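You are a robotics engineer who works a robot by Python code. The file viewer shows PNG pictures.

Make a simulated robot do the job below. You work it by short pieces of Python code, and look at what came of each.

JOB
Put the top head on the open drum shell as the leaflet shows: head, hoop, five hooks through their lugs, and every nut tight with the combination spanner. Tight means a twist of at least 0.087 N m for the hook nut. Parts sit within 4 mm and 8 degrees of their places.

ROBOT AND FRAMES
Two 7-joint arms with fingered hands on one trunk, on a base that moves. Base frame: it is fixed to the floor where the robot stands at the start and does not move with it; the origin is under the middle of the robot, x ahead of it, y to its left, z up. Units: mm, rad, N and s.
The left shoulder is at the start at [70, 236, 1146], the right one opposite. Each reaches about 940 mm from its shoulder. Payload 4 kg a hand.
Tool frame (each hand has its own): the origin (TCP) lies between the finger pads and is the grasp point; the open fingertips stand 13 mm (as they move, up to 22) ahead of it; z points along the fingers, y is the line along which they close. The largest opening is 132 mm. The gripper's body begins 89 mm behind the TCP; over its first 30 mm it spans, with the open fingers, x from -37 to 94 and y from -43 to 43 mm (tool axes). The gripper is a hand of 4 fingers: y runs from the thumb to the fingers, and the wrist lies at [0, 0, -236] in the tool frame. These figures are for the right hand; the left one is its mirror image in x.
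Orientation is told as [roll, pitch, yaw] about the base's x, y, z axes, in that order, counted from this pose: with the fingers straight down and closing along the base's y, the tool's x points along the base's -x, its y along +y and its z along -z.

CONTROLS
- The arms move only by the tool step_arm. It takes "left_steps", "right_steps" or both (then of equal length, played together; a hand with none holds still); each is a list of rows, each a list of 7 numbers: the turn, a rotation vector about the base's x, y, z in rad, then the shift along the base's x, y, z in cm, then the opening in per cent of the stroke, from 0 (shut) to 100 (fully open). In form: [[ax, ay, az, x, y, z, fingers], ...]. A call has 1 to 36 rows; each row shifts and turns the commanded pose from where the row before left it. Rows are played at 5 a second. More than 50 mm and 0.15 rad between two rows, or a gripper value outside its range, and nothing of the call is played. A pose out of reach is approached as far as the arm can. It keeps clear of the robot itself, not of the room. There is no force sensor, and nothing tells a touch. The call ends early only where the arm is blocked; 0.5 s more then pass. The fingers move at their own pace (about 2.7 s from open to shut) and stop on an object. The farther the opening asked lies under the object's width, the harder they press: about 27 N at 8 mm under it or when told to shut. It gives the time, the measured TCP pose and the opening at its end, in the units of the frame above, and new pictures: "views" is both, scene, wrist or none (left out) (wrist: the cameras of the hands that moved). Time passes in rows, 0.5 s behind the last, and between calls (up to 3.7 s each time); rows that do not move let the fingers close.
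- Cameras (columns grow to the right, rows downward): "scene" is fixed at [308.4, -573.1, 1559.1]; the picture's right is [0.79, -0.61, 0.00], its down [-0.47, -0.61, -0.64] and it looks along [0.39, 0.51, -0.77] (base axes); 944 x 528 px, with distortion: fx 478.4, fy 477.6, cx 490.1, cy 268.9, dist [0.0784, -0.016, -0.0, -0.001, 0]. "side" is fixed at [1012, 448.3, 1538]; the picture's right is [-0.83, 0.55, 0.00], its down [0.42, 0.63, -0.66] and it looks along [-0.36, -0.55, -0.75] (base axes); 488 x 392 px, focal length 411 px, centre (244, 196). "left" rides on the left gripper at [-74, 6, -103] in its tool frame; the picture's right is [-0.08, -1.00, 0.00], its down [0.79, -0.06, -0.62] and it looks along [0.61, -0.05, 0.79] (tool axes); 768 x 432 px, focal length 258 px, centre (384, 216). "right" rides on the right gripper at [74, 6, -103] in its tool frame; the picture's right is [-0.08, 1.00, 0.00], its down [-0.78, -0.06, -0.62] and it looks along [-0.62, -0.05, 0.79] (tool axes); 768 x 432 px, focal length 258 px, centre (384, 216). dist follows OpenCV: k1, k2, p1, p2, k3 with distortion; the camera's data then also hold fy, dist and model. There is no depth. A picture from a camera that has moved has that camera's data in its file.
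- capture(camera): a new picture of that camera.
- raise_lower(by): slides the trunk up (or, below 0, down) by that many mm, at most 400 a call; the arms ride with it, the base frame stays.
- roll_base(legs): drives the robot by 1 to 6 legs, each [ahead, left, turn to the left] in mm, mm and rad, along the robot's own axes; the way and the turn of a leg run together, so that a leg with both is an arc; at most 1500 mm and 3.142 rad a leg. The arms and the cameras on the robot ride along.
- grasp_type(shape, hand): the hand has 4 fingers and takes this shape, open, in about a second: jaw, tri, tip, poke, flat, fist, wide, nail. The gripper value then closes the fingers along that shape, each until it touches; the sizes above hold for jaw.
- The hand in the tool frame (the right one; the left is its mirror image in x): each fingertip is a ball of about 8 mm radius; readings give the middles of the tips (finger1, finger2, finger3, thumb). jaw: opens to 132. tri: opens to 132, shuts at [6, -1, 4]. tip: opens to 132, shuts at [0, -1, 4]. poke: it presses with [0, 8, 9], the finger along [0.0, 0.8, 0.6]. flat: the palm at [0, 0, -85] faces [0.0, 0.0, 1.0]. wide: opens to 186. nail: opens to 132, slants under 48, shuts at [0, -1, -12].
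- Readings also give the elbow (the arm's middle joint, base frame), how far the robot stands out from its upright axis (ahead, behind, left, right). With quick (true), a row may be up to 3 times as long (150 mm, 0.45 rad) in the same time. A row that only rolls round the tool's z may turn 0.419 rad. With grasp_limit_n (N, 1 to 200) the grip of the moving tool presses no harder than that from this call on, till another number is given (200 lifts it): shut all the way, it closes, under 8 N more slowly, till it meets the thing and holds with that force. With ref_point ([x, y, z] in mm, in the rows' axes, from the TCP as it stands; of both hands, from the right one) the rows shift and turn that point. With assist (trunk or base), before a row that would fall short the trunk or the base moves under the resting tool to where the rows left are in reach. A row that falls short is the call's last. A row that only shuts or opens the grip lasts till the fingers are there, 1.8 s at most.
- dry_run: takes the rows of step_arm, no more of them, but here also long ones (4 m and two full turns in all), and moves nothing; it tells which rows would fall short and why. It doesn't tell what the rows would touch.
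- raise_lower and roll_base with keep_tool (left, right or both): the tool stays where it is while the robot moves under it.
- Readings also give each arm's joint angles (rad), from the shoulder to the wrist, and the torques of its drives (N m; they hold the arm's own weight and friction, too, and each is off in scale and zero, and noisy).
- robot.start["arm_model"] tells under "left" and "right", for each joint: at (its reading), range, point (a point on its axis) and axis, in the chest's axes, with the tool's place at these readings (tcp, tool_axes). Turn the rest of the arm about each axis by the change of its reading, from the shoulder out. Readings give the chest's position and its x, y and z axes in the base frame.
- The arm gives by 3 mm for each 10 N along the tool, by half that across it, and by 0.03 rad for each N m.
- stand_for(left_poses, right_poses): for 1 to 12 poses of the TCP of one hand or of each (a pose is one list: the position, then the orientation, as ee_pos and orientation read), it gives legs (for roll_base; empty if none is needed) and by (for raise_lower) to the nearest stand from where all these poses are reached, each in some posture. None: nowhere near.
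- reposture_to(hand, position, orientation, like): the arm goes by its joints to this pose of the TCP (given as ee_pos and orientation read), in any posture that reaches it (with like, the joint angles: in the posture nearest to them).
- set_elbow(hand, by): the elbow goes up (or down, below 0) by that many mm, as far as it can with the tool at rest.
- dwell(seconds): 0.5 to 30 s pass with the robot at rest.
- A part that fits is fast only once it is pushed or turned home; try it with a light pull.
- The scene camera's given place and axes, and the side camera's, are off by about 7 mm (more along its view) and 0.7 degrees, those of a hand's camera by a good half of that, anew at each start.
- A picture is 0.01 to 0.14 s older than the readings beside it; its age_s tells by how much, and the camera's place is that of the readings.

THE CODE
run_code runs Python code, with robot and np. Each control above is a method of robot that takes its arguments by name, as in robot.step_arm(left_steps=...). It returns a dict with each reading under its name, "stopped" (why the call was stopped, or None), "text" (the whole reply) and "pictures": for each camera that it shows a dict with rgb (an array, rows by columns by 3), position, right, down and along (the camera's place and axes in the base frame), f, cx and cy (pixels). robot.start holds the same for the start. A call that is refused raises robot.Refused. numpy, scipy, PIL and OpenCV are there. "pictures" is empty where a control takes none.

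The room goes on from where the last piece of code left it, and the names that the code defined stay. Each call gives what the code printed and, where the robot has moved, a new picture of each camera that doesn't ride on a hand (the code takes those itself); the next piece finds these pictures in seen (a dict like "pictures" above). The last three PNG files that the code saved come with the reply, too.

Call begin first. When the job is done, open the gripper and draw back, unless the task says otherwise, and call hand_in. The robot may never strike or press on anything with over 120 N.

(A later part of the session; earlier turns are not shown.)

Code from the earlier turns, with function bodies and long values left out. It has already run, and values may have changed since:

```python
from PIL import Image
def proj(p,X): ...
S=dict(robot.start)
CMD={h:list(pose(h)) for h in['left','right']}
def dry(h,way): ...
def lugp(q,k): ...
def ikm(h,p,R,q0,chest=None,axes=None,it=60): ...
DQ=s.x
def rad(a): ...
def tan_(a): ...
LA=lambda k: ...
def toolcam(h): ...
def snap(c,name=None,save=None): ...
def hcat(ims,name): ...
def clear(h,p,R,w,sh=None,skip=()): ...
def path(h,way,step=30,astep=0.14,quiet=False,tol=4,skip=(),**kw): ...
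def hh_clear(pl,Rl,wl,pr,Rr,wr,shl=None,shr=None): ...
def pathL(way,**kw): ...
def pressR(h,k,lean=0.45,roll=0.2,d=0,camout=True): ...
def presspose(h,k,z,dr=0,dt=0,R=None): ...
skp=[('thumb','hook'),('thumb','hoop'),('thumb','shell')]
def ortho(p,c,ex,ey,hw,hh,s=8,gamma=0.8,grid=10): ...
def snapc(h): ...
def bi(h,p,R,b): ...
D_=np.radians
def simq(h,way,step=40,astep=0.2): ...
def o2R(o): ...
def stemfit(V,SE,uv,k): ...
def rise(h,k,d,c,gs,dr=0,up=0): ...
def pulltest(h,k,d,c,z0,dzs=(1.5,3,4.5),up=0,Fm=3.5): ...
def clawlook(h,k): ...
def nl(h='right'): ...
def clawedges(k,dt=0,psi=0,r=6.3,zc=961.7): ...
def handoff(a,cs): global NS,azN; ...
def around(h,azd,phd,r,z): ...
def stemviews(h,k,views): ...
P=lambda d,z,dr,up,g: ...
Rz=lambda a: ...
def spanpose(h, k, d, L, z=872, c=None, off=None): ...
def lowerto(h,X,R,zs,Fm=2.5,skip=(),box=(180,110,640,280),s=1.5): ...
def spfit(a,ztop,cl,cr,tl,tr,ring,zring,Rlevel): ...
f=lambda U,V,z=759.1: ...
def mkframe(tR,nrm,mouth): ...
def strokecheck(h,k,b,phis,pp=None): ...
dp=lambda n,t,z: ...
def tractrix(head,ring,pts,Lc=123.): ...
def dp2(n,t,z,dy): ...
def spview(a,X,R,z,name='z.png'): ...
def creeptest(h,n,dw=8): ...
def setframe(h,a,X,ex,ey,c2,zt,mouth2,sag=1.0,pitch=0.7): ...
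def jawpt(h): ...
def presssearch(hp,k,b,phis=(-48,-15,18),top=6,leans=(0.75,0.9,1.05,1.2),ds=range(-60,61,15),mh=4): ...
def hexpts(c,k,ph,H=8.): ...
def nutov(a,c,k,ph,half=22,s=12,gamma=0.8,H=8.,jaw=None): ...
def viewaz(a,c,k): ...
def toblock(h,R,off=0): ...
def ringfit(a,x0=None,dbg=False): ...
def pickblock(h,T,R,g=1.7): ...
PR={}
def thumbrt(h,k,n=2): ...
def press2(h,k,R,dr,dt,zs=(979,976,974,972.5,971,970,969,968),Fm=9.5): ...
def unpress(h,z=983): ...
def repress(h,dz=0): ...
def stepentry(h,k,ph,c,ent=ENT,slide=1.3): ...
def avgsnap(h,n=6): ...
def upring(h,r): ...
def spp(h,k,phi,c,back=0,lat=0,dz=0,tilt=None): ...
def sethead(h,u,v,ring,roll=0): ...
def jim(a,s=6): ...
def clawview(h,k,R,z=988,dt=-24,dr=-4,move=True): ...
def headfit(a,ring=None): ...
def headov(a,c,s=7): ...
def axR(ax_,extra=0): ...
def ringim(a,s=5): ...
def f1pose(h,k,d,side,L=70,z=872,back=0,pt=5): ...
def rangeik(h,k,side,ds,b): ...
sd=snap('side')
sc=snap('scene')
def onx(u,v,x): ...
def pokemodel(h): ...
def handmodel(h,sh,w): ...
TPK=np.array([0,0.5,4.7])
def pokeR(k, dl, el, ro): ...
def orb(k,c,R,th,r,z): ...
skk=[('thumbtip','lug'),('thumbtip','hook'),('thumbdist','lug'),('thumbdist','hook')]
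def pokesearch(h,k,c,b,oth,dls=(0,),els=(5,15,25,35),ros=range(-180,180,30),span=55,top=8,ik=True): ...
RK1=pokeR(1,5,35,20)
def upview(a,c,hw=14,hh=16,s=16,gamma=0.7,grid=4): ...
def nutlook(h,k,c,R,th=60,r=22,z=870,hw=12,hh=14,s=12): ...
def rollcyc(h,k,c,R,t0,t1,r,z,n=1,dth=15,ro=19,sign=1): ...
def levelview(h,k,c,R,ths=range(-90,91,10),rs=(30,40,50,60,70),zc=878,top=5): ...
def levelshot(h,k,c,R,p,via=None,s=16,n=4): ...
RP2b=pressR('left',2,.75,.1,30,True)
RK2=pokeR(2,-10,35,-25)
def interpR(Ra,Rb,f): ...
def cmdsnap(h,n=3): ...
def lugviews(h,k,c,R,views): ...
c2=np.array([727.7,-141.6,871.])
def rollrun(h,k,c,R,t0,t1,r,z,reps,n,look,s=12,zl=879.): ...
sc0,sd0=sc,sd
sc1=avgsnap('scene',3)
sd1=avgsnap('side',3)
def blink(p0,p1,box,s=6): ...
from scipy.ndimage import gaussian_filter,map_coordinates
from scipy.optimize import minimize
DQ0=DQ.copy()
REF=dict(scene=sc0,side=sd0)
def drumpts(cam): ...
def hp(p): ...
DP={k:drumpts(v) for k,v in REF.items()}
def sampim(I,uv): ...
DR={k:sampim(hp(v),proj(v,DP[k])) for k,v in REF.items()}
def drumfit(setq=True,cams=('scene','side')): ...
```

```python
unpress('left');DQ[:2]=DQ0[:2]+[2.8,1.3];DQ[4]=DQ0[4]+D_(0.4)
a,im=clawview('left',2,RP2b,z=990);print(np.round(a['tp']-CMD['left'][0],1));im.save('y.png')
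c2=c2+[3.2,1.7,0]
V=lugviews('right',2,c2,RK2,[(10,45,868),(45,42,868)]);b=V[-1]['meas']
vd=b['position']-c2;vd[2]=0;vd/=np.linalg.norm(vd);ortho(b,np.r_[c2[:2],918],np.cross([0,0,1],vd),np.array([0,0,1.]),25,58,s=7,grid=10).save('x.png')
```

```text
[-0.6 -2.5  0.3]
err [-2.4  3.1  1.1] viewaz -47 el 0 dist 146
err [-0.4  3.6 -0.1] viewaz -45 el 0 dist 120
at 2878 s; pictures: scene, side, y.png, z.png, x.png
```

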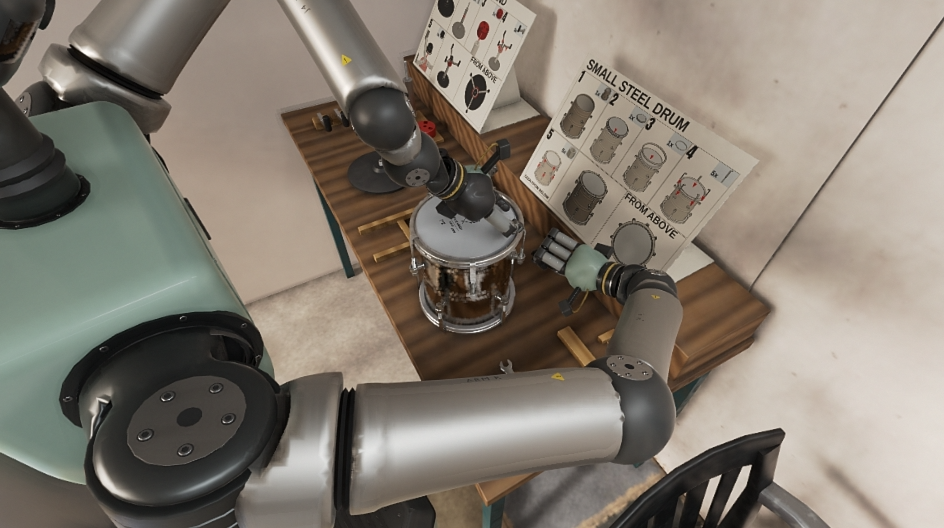

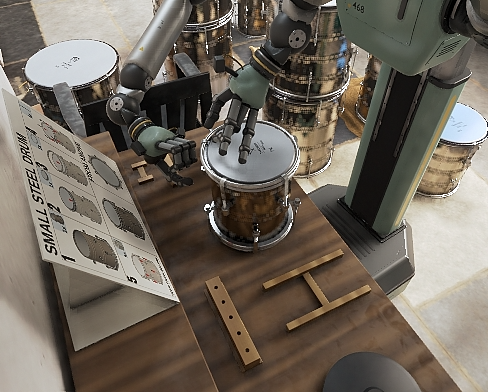

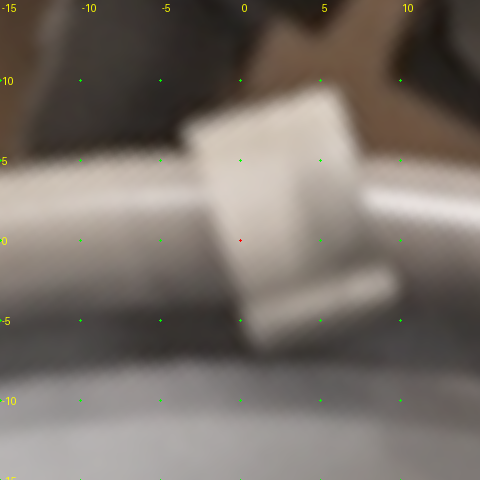

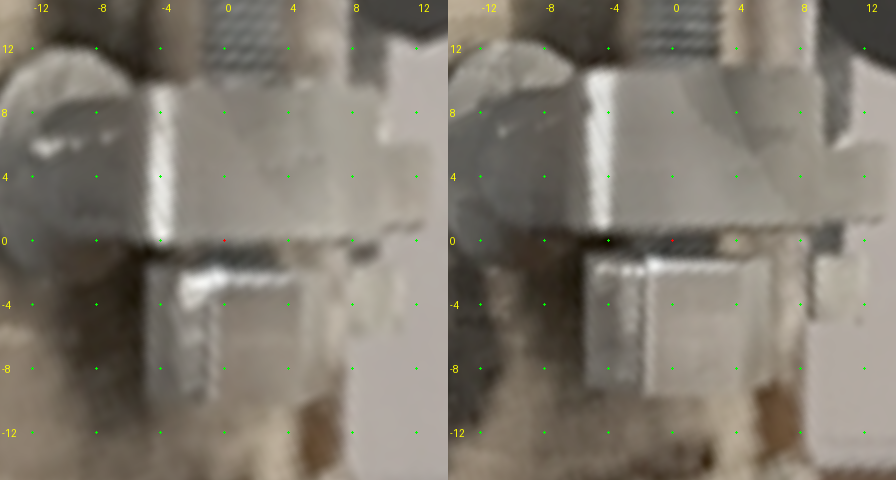

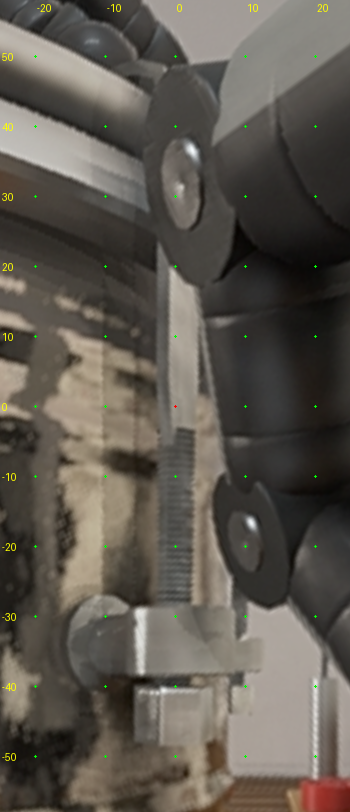

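```python
DQ[:2]=DQ0[:2]+[3.6,0.4];DQ[4]=DQ0[4]+D_(0.3)
def camto(h,R,X):return np.array(X,float)-R@toolcam(h)['position']
cam=toolcam('right')
for az,dist in[(0,90),(-10,90),(-20,100),(0,70),(-10,70),(-15,80)]:
    X=np.r_[lugp(DQ,2)[:2],905]+dist*rad(LA(2)+D_(az));p=camto('right',RK2,X)
    print(az,dist,clear('right',p,RK2,0),np.round(proj(cam,(np.array([np.r_[lugp(DQ,2)[:2],z_] for z_ in(870,965)])-p)@RK2)).tolist(),np.round(ikm('right',p,RK2,S['right_joint angles'])[1],2))
```

```text
0 90 (0.1, 'wrist', 'leaflet') [[419.0, -440.0], [1202.0, -239.0]] 0.43
-10 90 (13.3, 'wrist', 'leaflet') [[399.0, -218.0], [922.0, -49.0]] 0.61
-20 100 (21.0, 'box', 'leaflet') [[396.0, -88.0], [757.0, 42.0]] 0.65
0 70 (9.6, 'wrist', 'leaflet') [[353.0, -456.0], [1384.0, -192.0]] 0.61
-10 70 (18.1, 'wrist', 'leaflet') [[352.0, -233.0], [1034.0, -13.0]] 0.66
-15 80 (21.0, 'wrist', 'leaflet') [[372.0, -155.0], [884.0, 22.0]] 0.66
at 2878 s; pictures: none, as the robot has not moved
```

```python
im0=im
RPa=Rz(D_(12))@RP2b;RPc=Rz(D_(-12))@RP2b
pathL([presspose('left',2,990,dr=-1,dt=0,R=RPa)],step=15,skip=skp,quiet=True)
z_=press2('left',2,RPa,-1.0,0,Fm=7)
path('left',[presspose('left',2,z_,dr=-1.0,dt=3,R=RPc)],step=5,astep=0.06,skip=skp,quiet=True,tol=0);print(thumbrt('left',2))
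path('left',[presspose('left',2,984,dr=-1.0,dt=3,R=RPc)],step=4,skip=skp,quiet=True,tol=0)
a,im=clawview('left',2,RP2b,z=990);print(np.round(a['tp']-CMD['left'][0],1));hcat([im0,im],'z.png')
```

```text
hand-hand (57.1, 'thumbtip', 'curl')
hover [ 96.9  -2.9 982.8]
979 [-1.8  0.7  1.1] [ 98.5  -3.4 980.5]
976 [0.7 0.3 3.1] [ 98.3  -2.6 978.5]
974 [ 2.6 -0.1  7.7] [ 98.6  -3.6 978.1]
[ 98.2   1.2 977.9]
[-0.2 -1.6  0. ]
at 2886 s; pictures: scene, side, z.png
```

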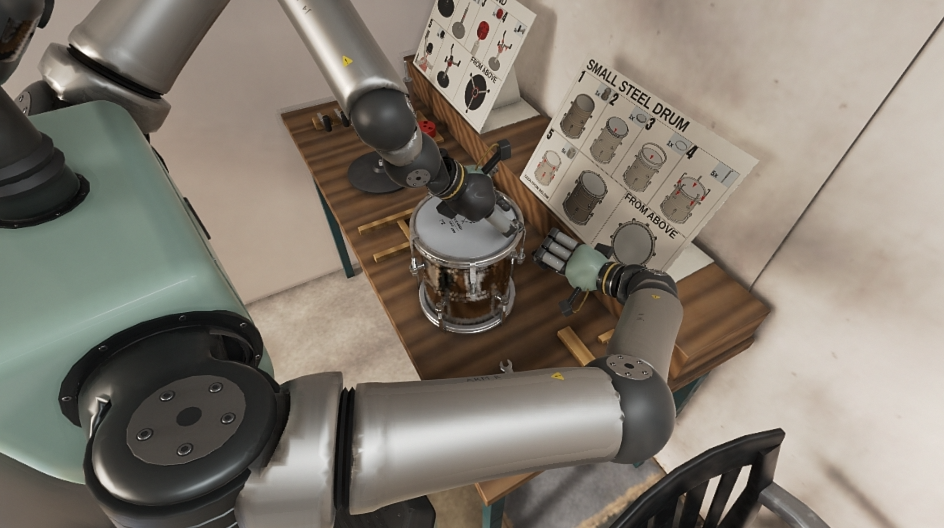

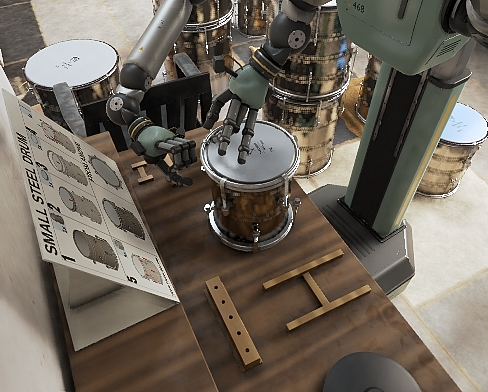

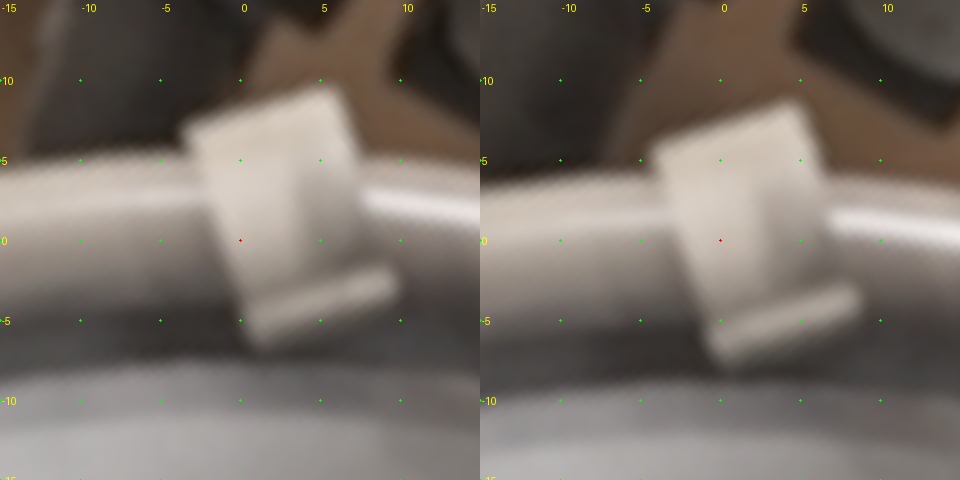

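```python
im0=im
RPa=Rz(D_(12))@RP2b;RPc=Rz(D_(-14))@RP2b
pathL([presspose('left',2,990,dr=1,dt=-2,R=RPa)],step=15,skip=skp,quiet=True)
z_=press2('left',2,RPa,1.3,-2.2,zs=(979,976,974,972.5),Fm=10)
path('left',[presspose('left',2,z_,dr=1.3,dt=0,R=RPc)],step=5,astep=0.06,skip=skp,quiet=True,tol=0);print(thumbrt('left',2))
path('left',[presspose('left',2,984,dr=1.3,dt=0,R=RPc)],step=4,skip=skp,quiet=True,tol=0)
a,im=clawview('left',2,RP2b,z=990);print(np.round(a['tp']-CMD['left'][0],1));hcat([im0,im],'z.png')
```

```text
hand-hand (55.1, 'thumbtip', 'curl')
hover [100.9  -6.4 982.5]
979 [ 0.5  0.4 -0.9] [100.4  -5.6 979.6]
976 [ 1.3 -0.6  3.9] [100.4  -4.3 978.1]
974 [0.9 0.1 8.5] [101.1  -5.8 977.9]
972.5 [ 0.8 -1.   9.9] [101.9  -5.8 977.8]
[101.5  -3.3 978. ]
[-0.9 -2.5  1.3]
at 2894 s; pictures: scene, side, z.png
```

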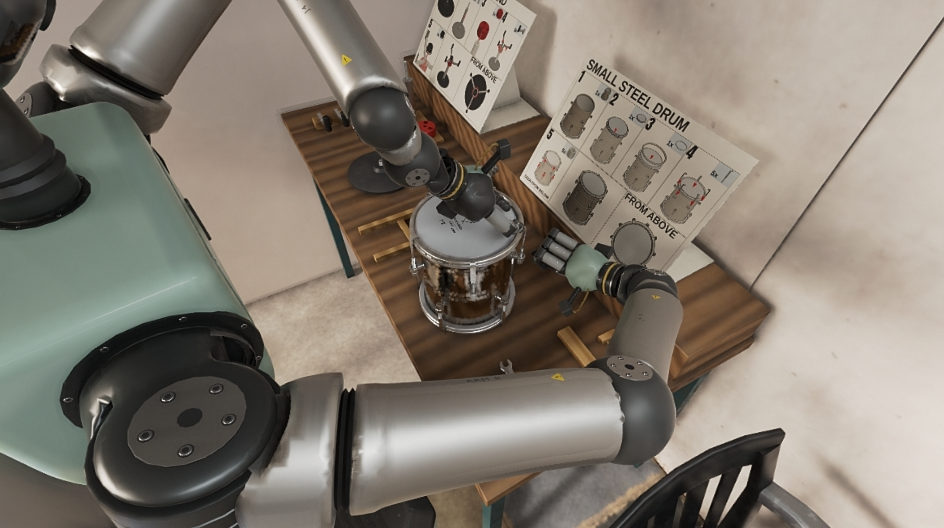

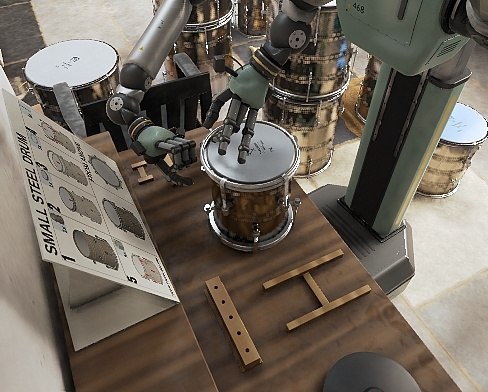

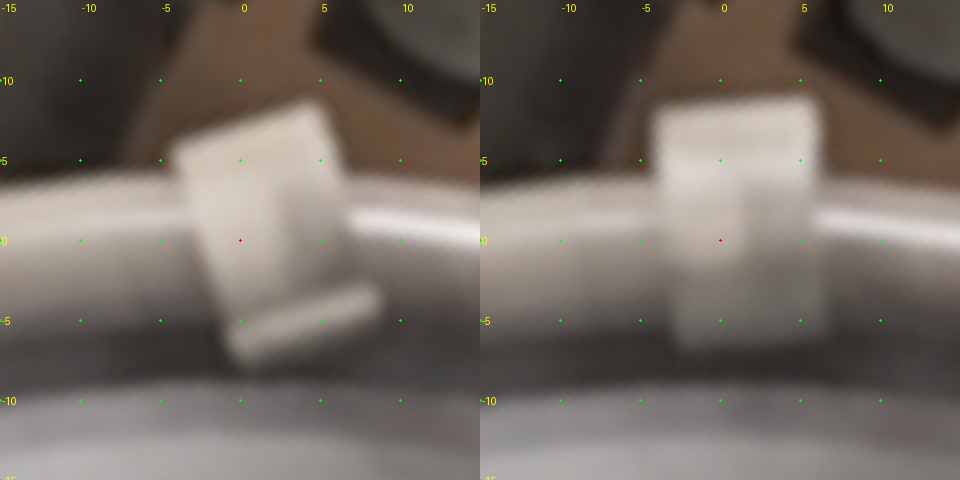

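```python
z_=press2('left',2,RP2b,0.8,0.3,zs=(979,976,974,972.5,971),Fm=10.5)
def meanerr(h,k,c,R,ths,r=22,z=869.5):
    E=[]
    for th in ths:
        path(h,[orb(k,c,R,th,r,z)],step=12,skip=skk,quiet=True,tol=2);a=snap(h);E.append(a['tp']-CMD[h][0]+(a['tR']-R)@TPK)
    print(np.round(E,1).tolist());return np.mean(E,0)
e=meanerr('right',2,c2,RK2,(40,10,-20,-50,-70,-40,-10,20,50));print(np.round(e,1),np.round(lugp(DQ,2),1),np.round(lugp(DQ,2)-e,1),S['robot x, y, heading'],S['chest position'])
```

```text
hover [101.   -2.  982.3]
979 [ 3.1 -1.2 -3.5] [101.6  -1.6 979. ]
976 [ 2.5 -0.7  1.3] [101.1  -2.5 978.1]
974 [ 4.1 -1.7  2.8] [102.4  -2.2 977.3]
972.5 [ 5.6 -0.1  4.4] [102.   -2.6 977.6]
971 [4.5 0.  9.1] [102.   -2.3 977.6]
[[-1.0, 2.1, -0.2], [-2.8, 1.9, -0.3], [-1.0, 1.6, 0.4], [-1.2, 2.2, 1.5], [-1.1, 1.8, 1.0], [-0.3, 1.8, -0.9], [-0.4, 2.3, 0.1], [-0.1, 3.5, 1.0], [-0.4, 2.4, 0.8]]
[-0.9  2.2  0.4] [ 731.9 -139.8  890.1] [ 732.8 -141.9  889.7] [152.0, -121.8, -0.001] [155.1, -122.8, 1197.1]
at 2905 s; pictures: scene, side
```

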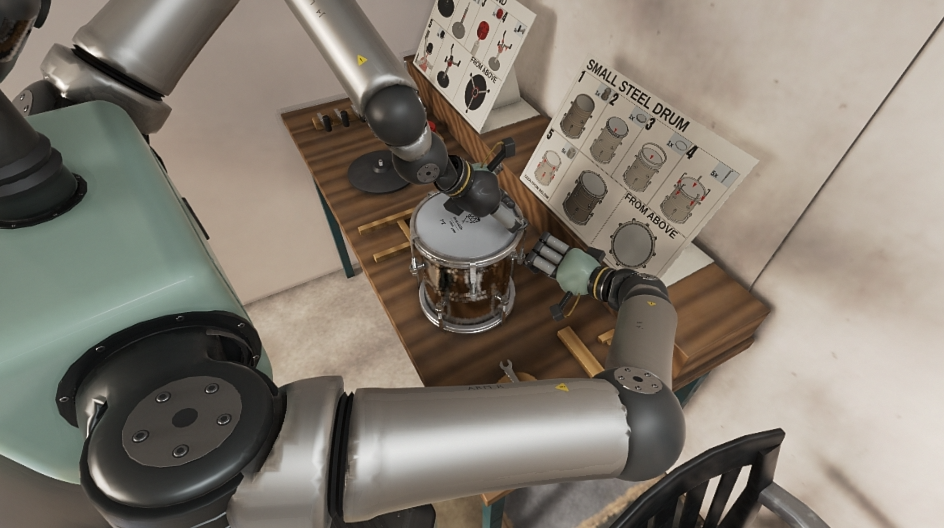

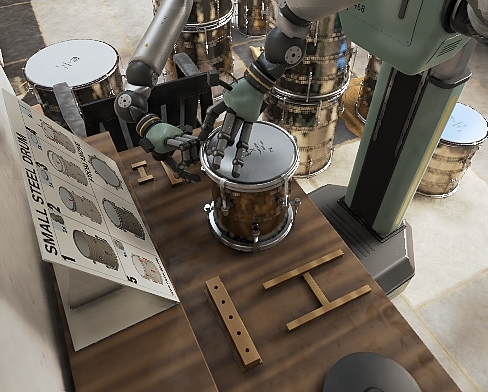

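```python
c2=np.array([732.7,-141.9,871.])
a=rollrun('right',2,c2,RK2,-60,60,11.5,869.3,2,2,(45,36,868));print(thumbrt('left',2))
unpress('left');im0=im;a,im=clawview('left',2,RP2b,z=990);print(np.round(a['tp']-CMD['left'][0],1));hcat([im0,im],'y.png')
```

```text
[102.2  -2.1 977.5]
[-0.7 -3.2  1.5]
at 2922 s; pictures: scene, side, z.png, y.png
```

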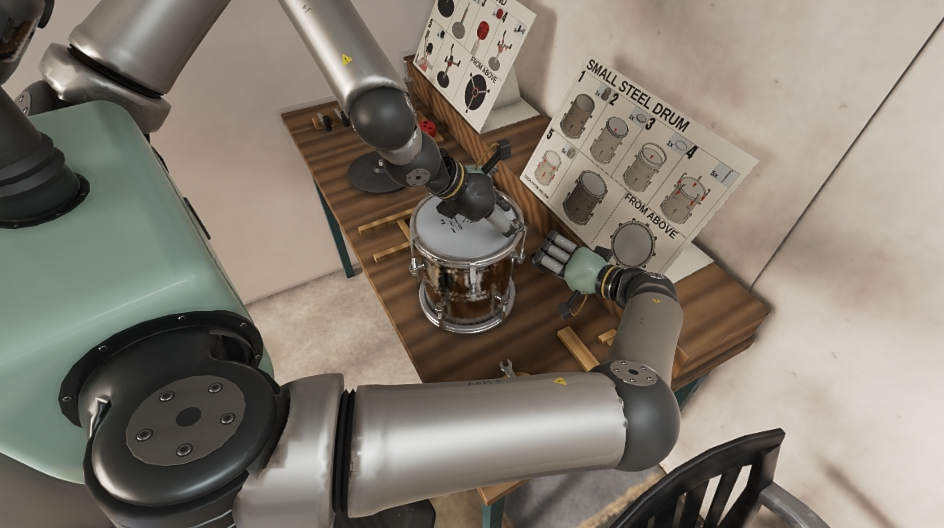

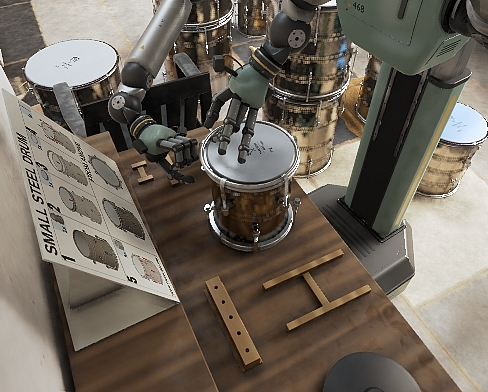

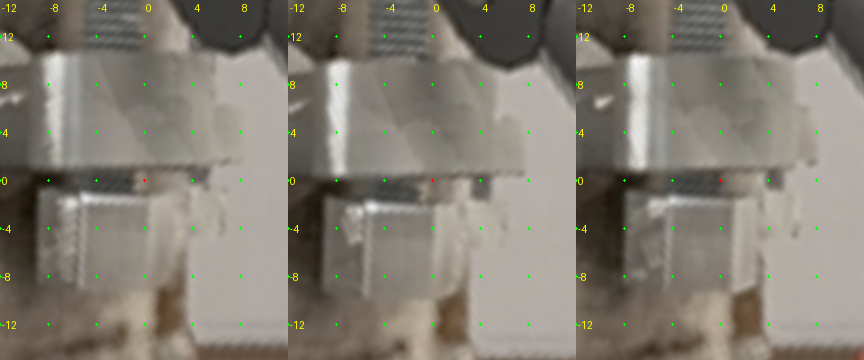

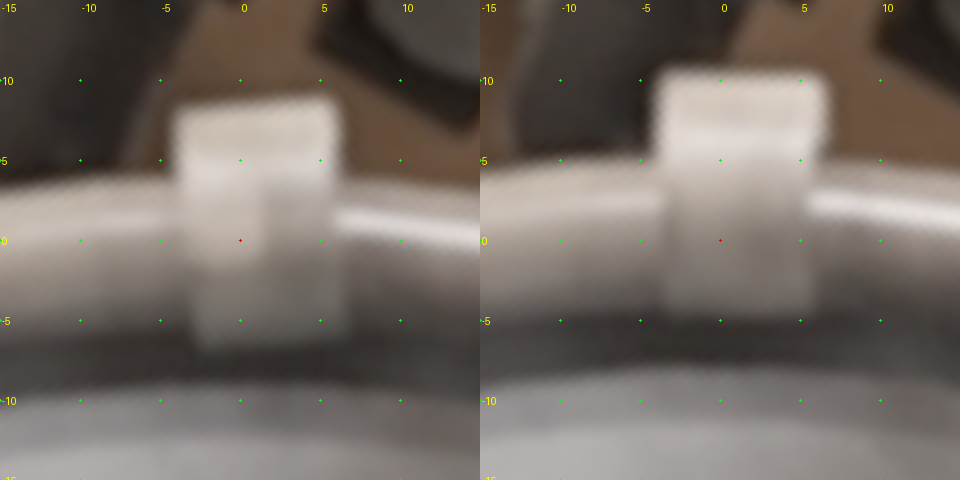

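```python
repress('left');print(thumbrt('left',2))
c2=np.array([731.3,-141.5,871.])
a=rollrun('right',2,c2,RK2,-60,60,11.1,869.3,3,2,(45,36,868));print(thumbrt('left',2))
```

```text
[101.   -2.9 977.2]
[101.5  -3.  976.5]
at 2947 s; pictures: scene, side, z.png
```

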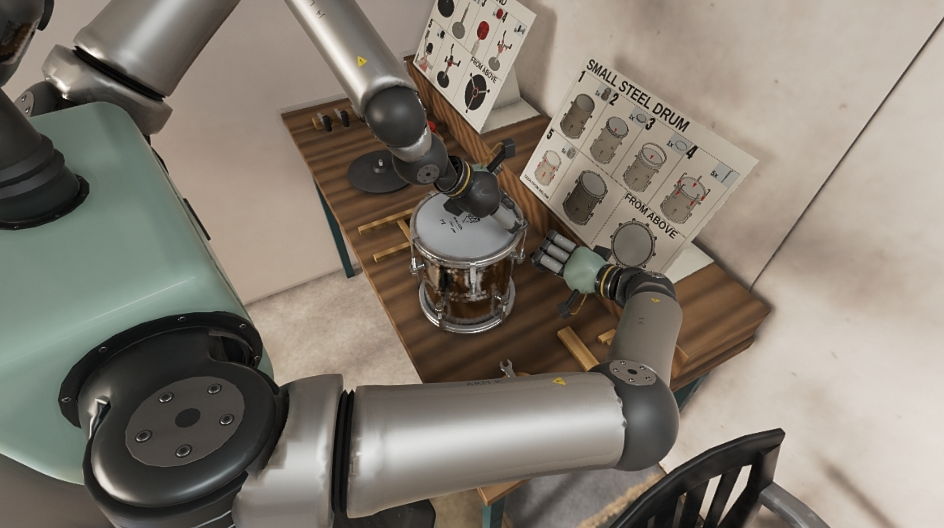

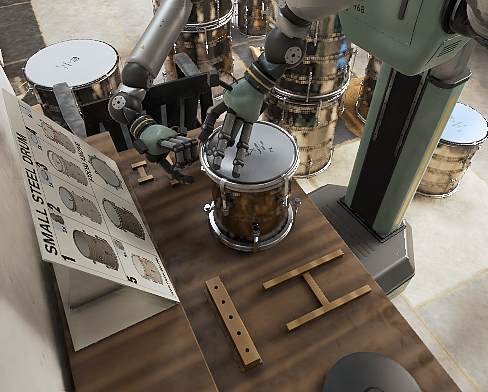

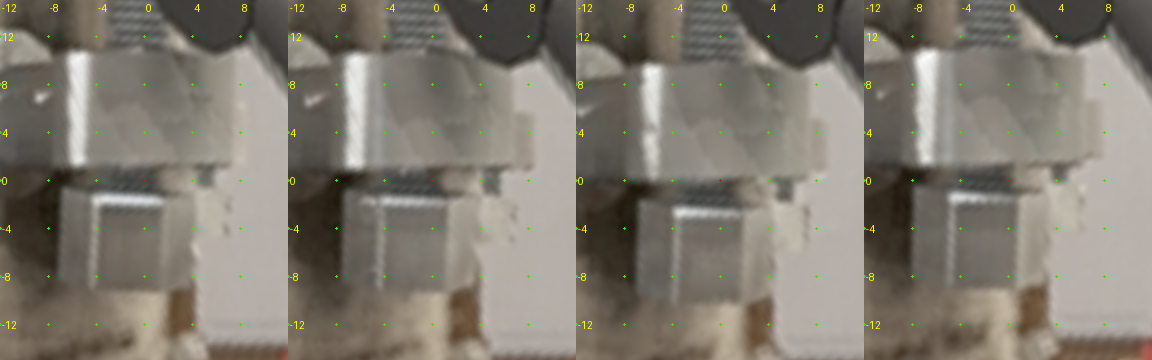

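```python
c2=np.array([730.9,-141.4,871.])
a=rollrun('right',2,c2,RK2,-60,60,10.3,870.3,3,2,(45,36,868));print(thumbrt('left',2))
```

```text
[101.8  -3.  976.2]
at 2968 s; pictures: scene, side, z.png
```

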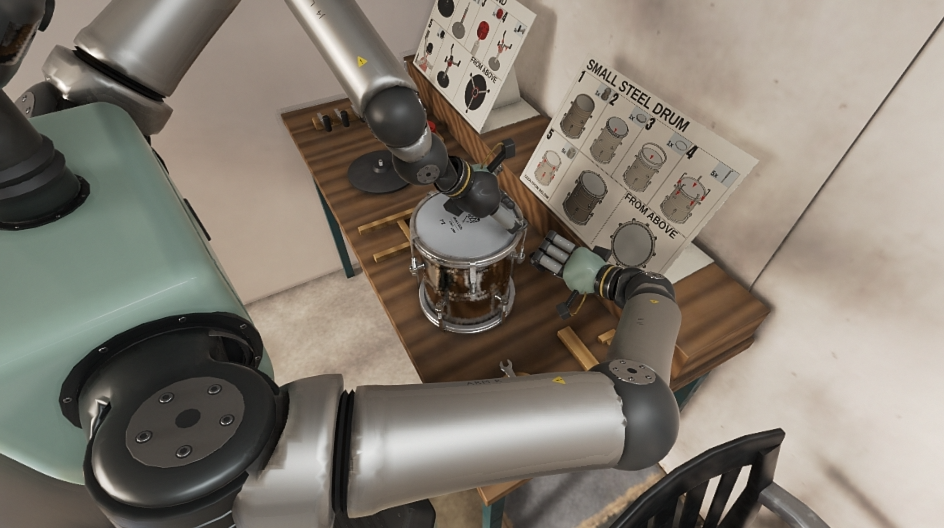

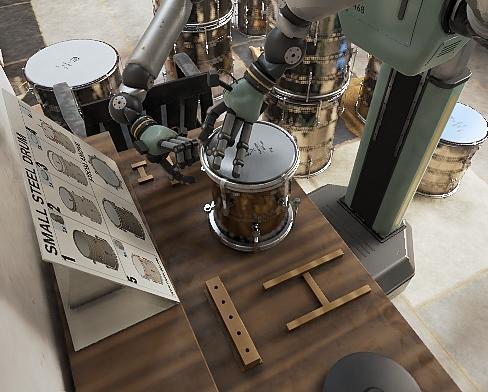

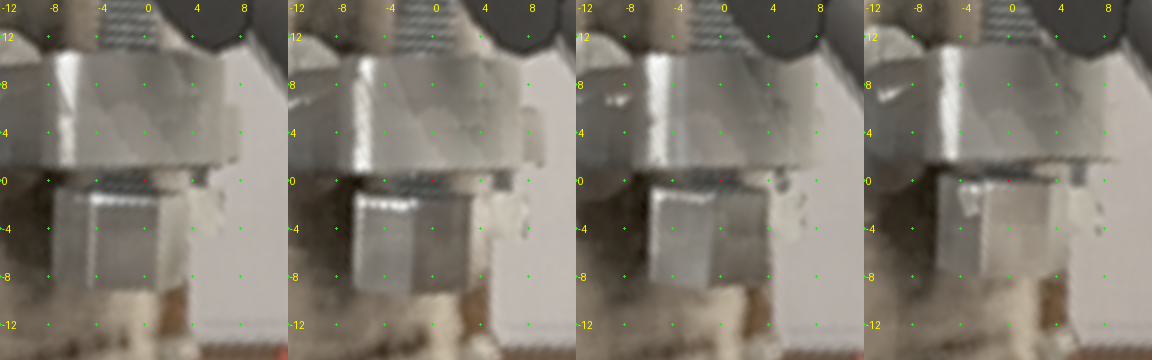

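```python
unpress('left');im0=im;x=drumfit(False);DQ[:2]=DQ0[:2]+[4.8,0.8]
a,im=clawview('left',2,RP2b,z=990);print(np.round(a['tp']-CMD['left'][0],1));hcat([im0,im],'y.png')
```

```text
drum shift [2.8 2.4] deg 0.79 cost 3.922 [array([3.1, 1.5, 0.5]), array([2.7, 2.7, 1.1])]
[-1.2 -2.4 -0.1]
at 2971 s; pictures: scene, side, y.png
```

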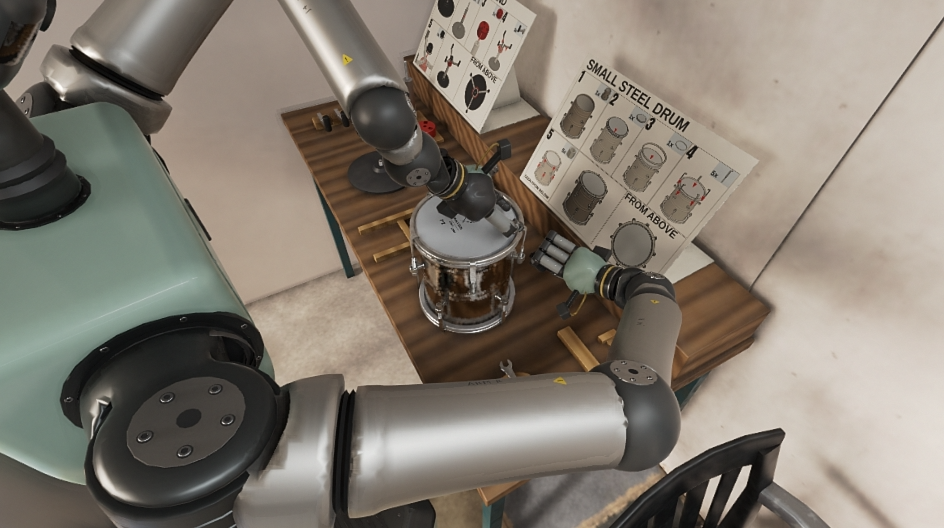

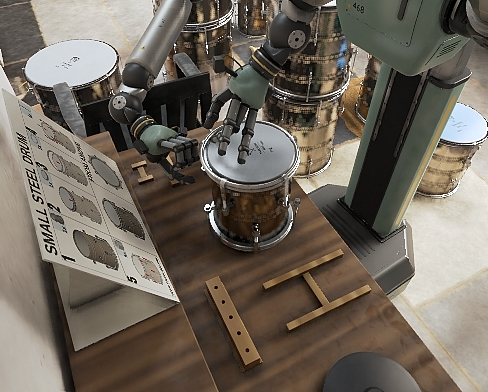

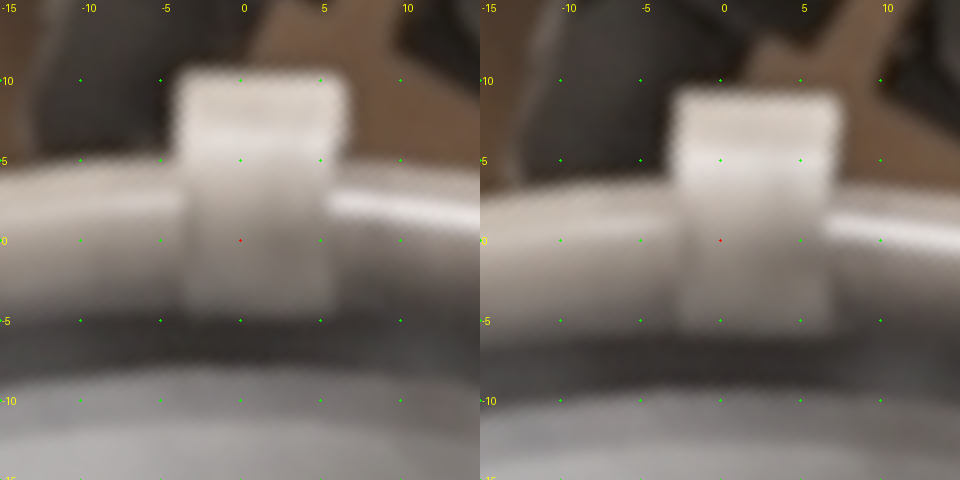

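```python
DQ[:2]=DQ0[:2]+[3.5,1.2];DQ[4]=DQ0[4]+D_(0.4)
PR['left'].update(dr=1.0,dt=0.3);repress('left');print(thumbrt('left',2))
c2=np.array([731.1,-141.0,871.])
a=rollrun('right',2,c2,RK2,-60,65,10.3,870.4,4,3,(45,36,868));print(thumbrt('left',2))
```

```text
[102.   -2.8 977.2]
[101.1  -2.3 977. ]
at 3019 s; pictures: scene, side, z.png
```

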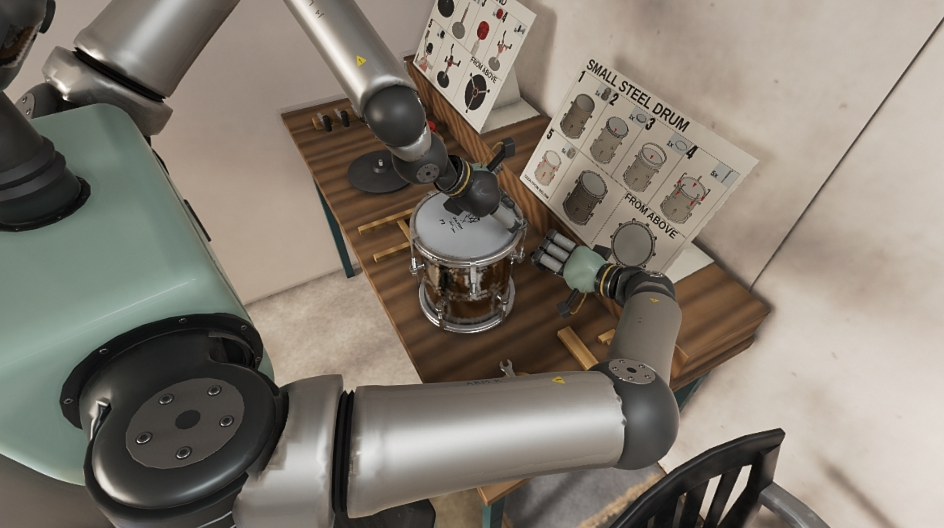

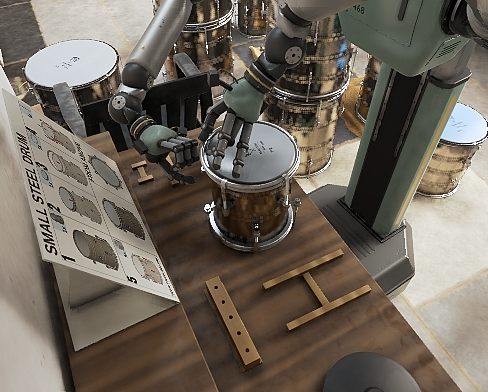

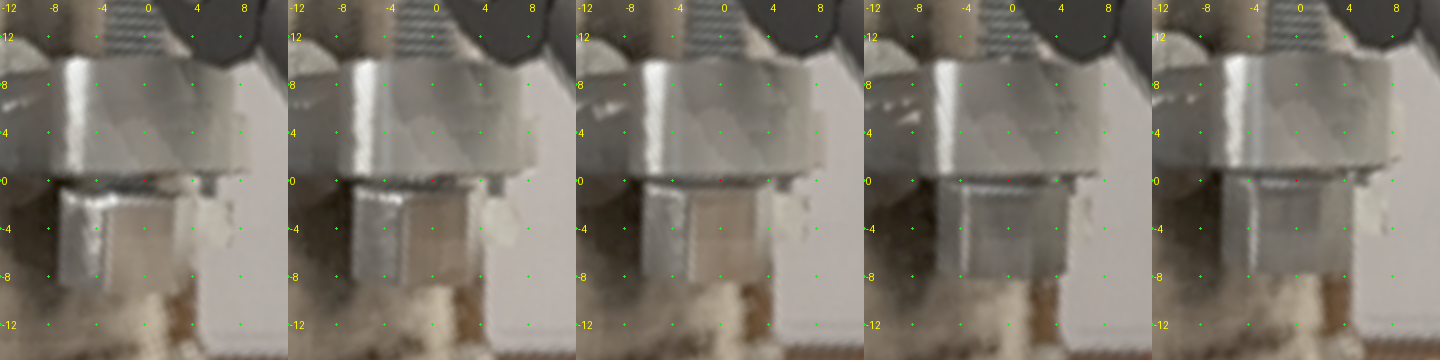

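```python
a=rollrun('right',2,c2,RK2,-65,68,10.2,870.7,4,2,(45,36,868),s=14);print(thumbrt('left',2))
```

```text
[101.7  -2.8 977.9]
at 3051 s; pictures: scene, side, z.png
```

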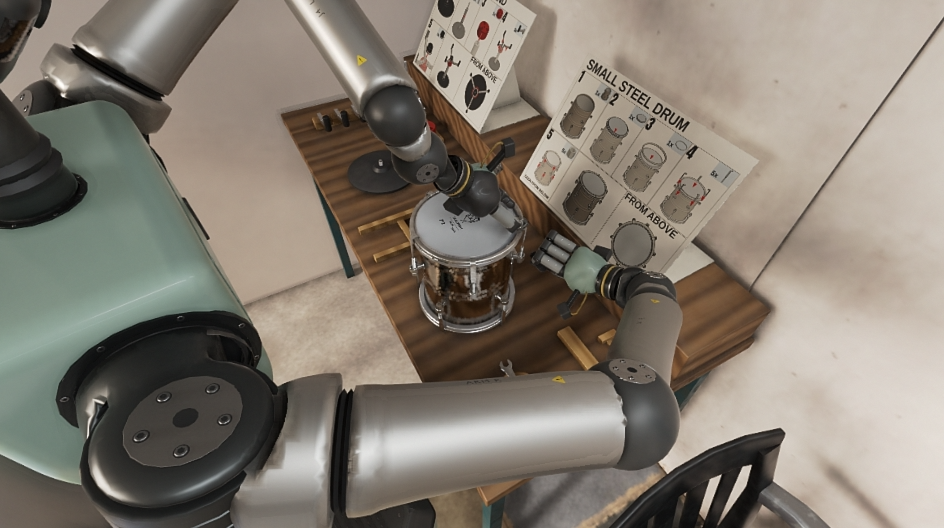

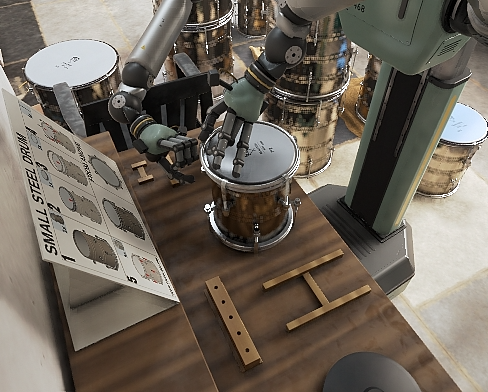

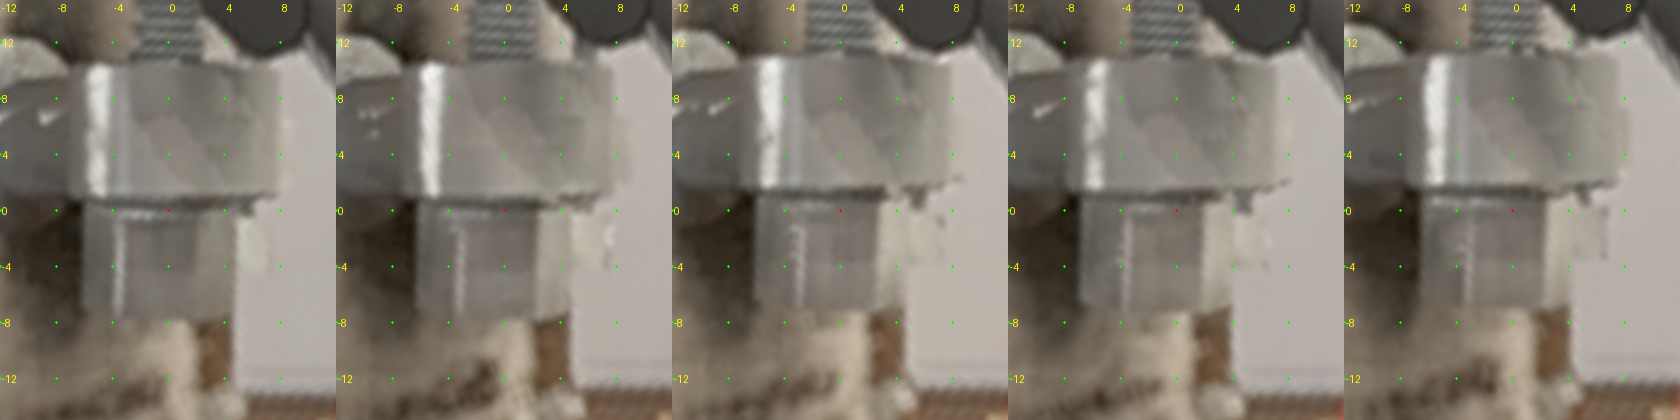

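```python
c2=np.array([730.6,-139.6,871.])
a=rollrun('right',2,c2,RK2,-65,68,10.4,870.3,4,2,(45,36,868),s=14);print(thumbrt('left',2))
```

```text
[102.   -2.4 977.5]
at 3082 s; pictures: scene, side, z.png
```

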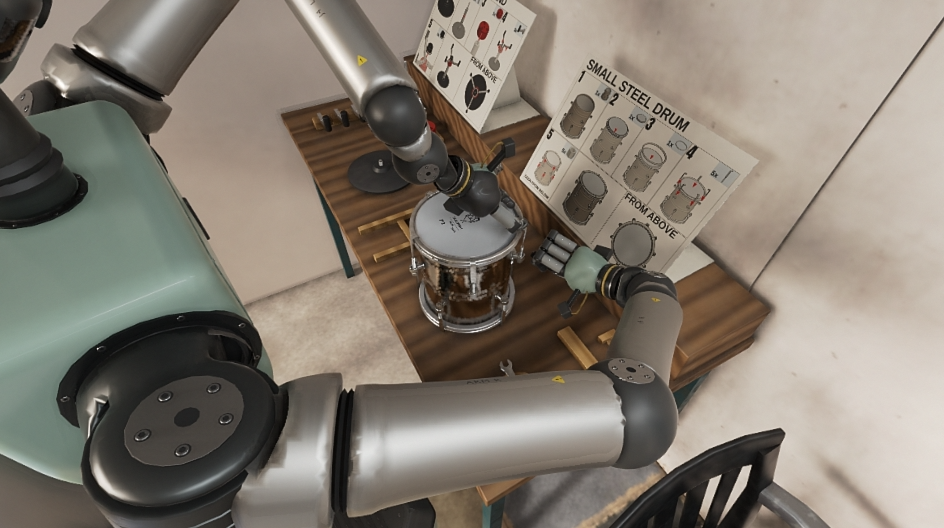

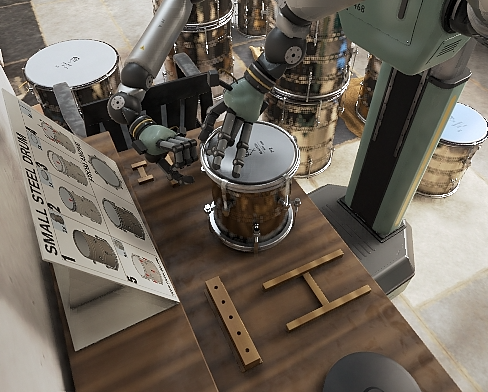

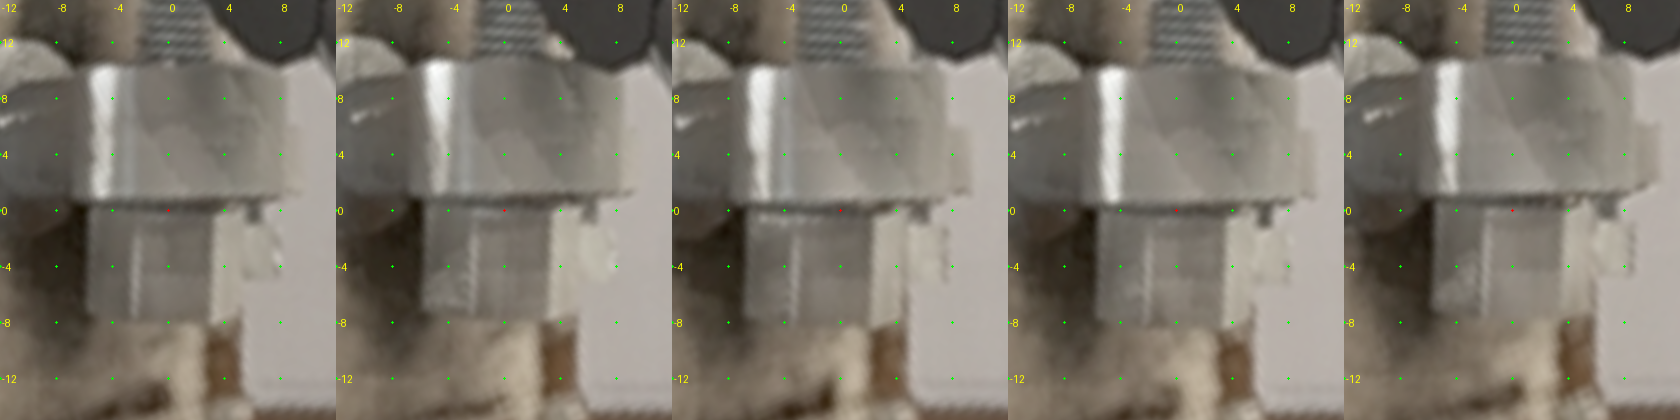

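```python
unpress('left');a,im=clawview('left',2,RP2b,z=990);print(np.round(a['tp']-CMD['left'][0],1));im.save('y.png');x=drumfit(False)
c0=np.r_[lugp(DQ,0)[:2],871.]
b_=(152,-121.8,0,1200)
for ln,d,co in[(.75,30,True),(.75,0,True),(.75,-30,True),(.5,-30,True),(.5,0,True),(.5,-60,True),(.5,30,True),(.3,-60,True),(.3,0,True)]:
    R_=pressR('left',0,ln,.1,d,co);print(ln,d,co,bi('left',*presspose('left',0,975,R=R_),b_),clear('left',*presspose('left',0,975,R=R_),32,skip=skp))
RP0L=pressR('left',0,.5,.1,-30,True)
pokesearch('right',0,c0,b_,presspose('left',0,972,R=RP0L),dls=(0,15,30),els=(25,35),top=10)
```

```text
[-0.8 -1.9  0.6]
drum shift [2.9 3.2] deg 1.56 cost 3.92 [array([2.8, 3.3, 2.7]), array([3. , 3.2, 2.8])]
0.75 30 True (0.43, 5, (53, 'shell'), [2.0, 0.4, -2.1, 1.6, -1.0, 1.1, 1.7]) (6.3, 'fintip', 'shell')
0.75 0 True (0.22, 3, (53, 'shell'), [2.1, 0.0, -2.4, 1.5, -1.2, 1.3, 1.0]) (7.8, 'fintip', 'hoop')
0.75 -30 True (0.06, 3, (53, 'shell'), [2.2, -0.3, -2.5, 1.5, -1.3, 1.4, 0.5]) (9.1, 'thumbtip', 'flange')
0.5 -30 True (0.32, 3, (72, 'shell'), [2.2, -0.0, -2.2, 1.7, -1.1, 1.0, 0.8]) (9.0, 'thumbtip', 'flange')
0.5 0 True (0.38, 5, (72, 'shell'), [2.1, 0.2, -2.2, 1.7, -1.1, 1.0, 1.3]) (8.7, 'fintip', 'hoop')
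0.5 -60 True (0.27, 2, (71, 'hoop'), [2.3, -0.1, -2.2, 1.8, -1.2, 0.9, 0.4]) (9.0, 'thumbtip', 'flange')
0.5 30 True (0.43, 5, (72, 'shell'), [2.0, 0.5, -2.0, 1.8, -1.0, 0.8, 1.8]) (6.9, 'fintip', 'shell')
0.3 -60 True (0.39, 5, (81, 'hoop'), [2.3, 0.1, -2.2, 2.0, -1.1, 0.7, 0.5]) (9.0, 'thumbtip', 'flange')
0.3 0 True (0.42, 5, (82, 'shell'), [2.2, 0.3, -2.1, 1.9, -1.0, 0.8, 1.4]) (9.0, 'thumbtip', 'flange')
((13.5, 'thumbtip', 'shell'), (15.9, 'fintip', 'curl'), 15, 35, 0) z [ 0.93  0.07 -0.37] (0.24, 2, (75, 'lug0'), [-0.4, -0.2, -1.2, 2.1, 1.1, -0.2, -0.6])
((11.7, 'curl', 'hook0'), (22.9, 'fintip', 'curl'), 0, 35, 30) z [ 0.93  0.25 -0.28] (0.37, 5, (76, 'lug0'), [-0.3, 0.1, -1.3, 2.1, 1.1, -0.3, -0.0])
((11.7, 'curl', 'hook0'), (16.1, 'fintip', 'curl'), 15, 35, 30) z [ 0.83  0.48 -0.28] (0.26, 4, (39, 'chair'), [0.1, 0.4, -1.5, 2.2, 1.1, -0.5, 0.2])
((10.6, 'curl', 'lug0'), (30.0, 'fintip', 'curl'), 0, 35, 60) z [ 0.81  0.58 -0.03] (0.36, 4, (74, 'low0'), [-0.4, 0.4, -0.9, 2.2, 0.4, -0.1, 0.7])
((10.0, 'thumbtip', 'shell'), (13.5, 'fintip', 'curl'), 30, 35, 0) z [ 0.88  0.31 -0.37] (0.28, 4, (75, 'lug0'), [-0.3, 0.1, -1.2, 2.2, 1.0, -0.4, -0.6])
((9.0, 'curl', 'shell'), (12.4, 'fintip', 'curl'), 30, 35, 30) z [ 0.68  0.68 -0.28] (0.22, 4, (71, 'flange'), [0.7, 0.6, -2.0, 2.3, 1.0, -0.6, 0.8])
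((9.0, 'curl', 'lug0'), (25.1, 'fintip', 'curl'), 0, 25, 60) z [ 0.8   0.59 -0.15] (0.28, 4, (76, 'lug0'), [-0.4, 0.3, -0.8, 2.2, 0.2, -0.3, 0.7])
((6.2, 'curl', 'shell'), (28.2, 'fintip', 'curl'), 15, 35, 60) z [ 0.63  0.77 -0.03] (0.38, 4, (57, 'low0'), [0.7, 0.6, -2.0, 2.1, 1.0, -0.2, 1.2])
((6.1, 'curl', 'hook0'), (12.9, 'fintip', 'curl'), 0, 25, 30) z [ 0.87  0.26 -0.43] (0.3, 4, (72, 'hook0'), [-0.3, -0.0, -1.2, 2.2, 1.1, -0.5, -0.2])
((6.1, 'curl', 'hook0'), (8.4, 'fintip', 'curl'), 15, 25, 30) z [ 0.77  0.48 -0.43] (0.2, 4, (53, 'chair'), [0.1, 0.4, -1.4, 2.3, 1.1, -0.8, 0.2])
at 3084 s; pictures: scene, side, y.png
```

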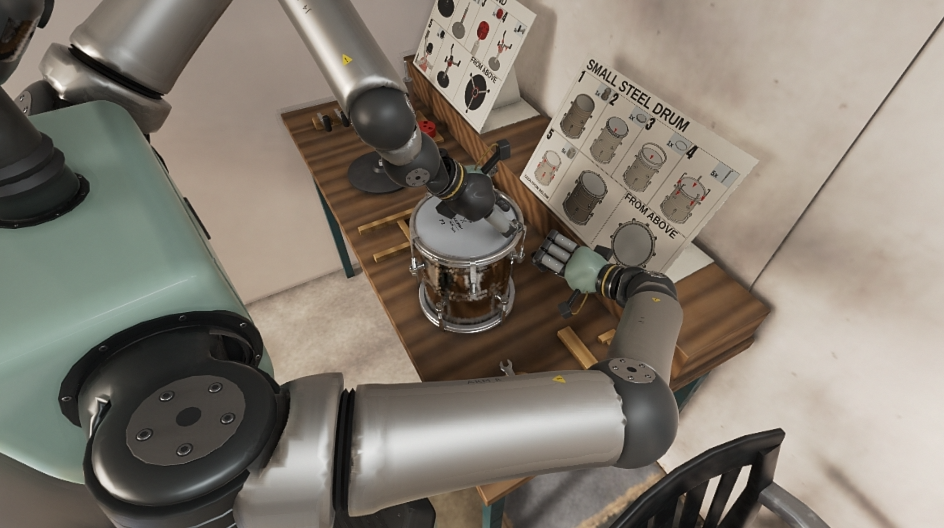

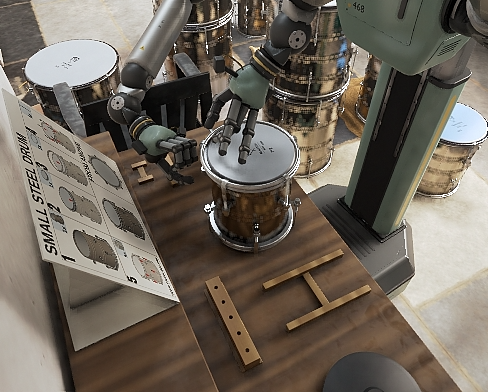

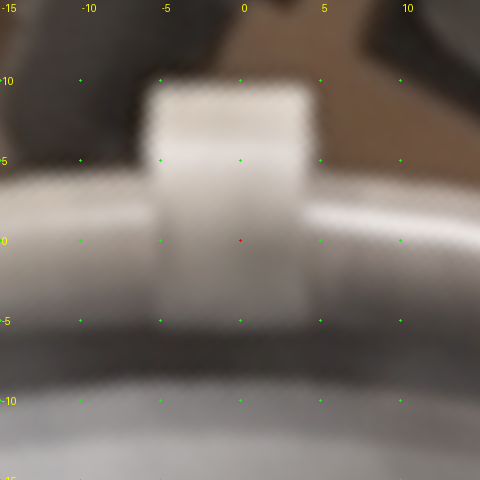

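```python
DQ[:2]=DQ0[:2]+[2.9,3.2];DQ[4]=DQ0[4]+D_(1.56)
c0=np.r_[lugp(DQ,0)[:2],871.];RK0=pokeR(0,0,35,42);RP0L=pressR('left',0,.55,.1,0,True)
print([hh_clear(*presspose('left',0,972,R=RP0L),32,*orb(0,c0,RK0,t,10,869.5),0,'tip','poke') for t in(-60,0,70)],[clear('right',*orb(0,c0,RK0,t,10,869.5),0,skip=skk) for t in(-60,0,70)])
wayR=[(np.array([730,-215,875.]),RK2),(np.array([620,-235,880.]),RK1),(np.array([510,-170,880.]),interpR(RK1,RK0,0.6)),orb(0,c0,RK0,25,50,868)]
wayL=[presspose('left',2,1050,dr=-40,R=RP2b),(np.array([640,-80,1060.]),interpR(RP2b,RP0L,0.5)),presspose('left',0,1040,dr=-20,R=RP0L),presspose('left',0,995,dt=-24,dr=-4,R=RP0L)]
print(simq('right',wayR),simq('left',wayL),dry('right',wayR)[:60],dry('left',wayL)[:60])
```

```text
[(36.8, 'thumbtip', 'curl'), (43.4, 'fintip', 'curl'), (36.8, 'fintip', 'curl')] [(9.9, 'curl', 'lug0'), (17.9, 'thumbtip', 'shell'), (11.7, 'thumbtip', 'shell')]
((0.08, 4, 10), (30, 'chair', 6), array([-0.02,  0.4 , -1.56,  2.23,  1.18, -0.29,  0.34])) ((-0.99, 7, 19), (89, 'shell', 24), array([ 2.46, -0.29, -3.13,  1.71,  0.85,  1.17, -4.  ])) every row is in reach
right fingertips at the last pose, as  left hand would fall short: row 3, 4, 5, 6 (row 3: joint 3,
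at 3084 s; pictures: scene, side
```

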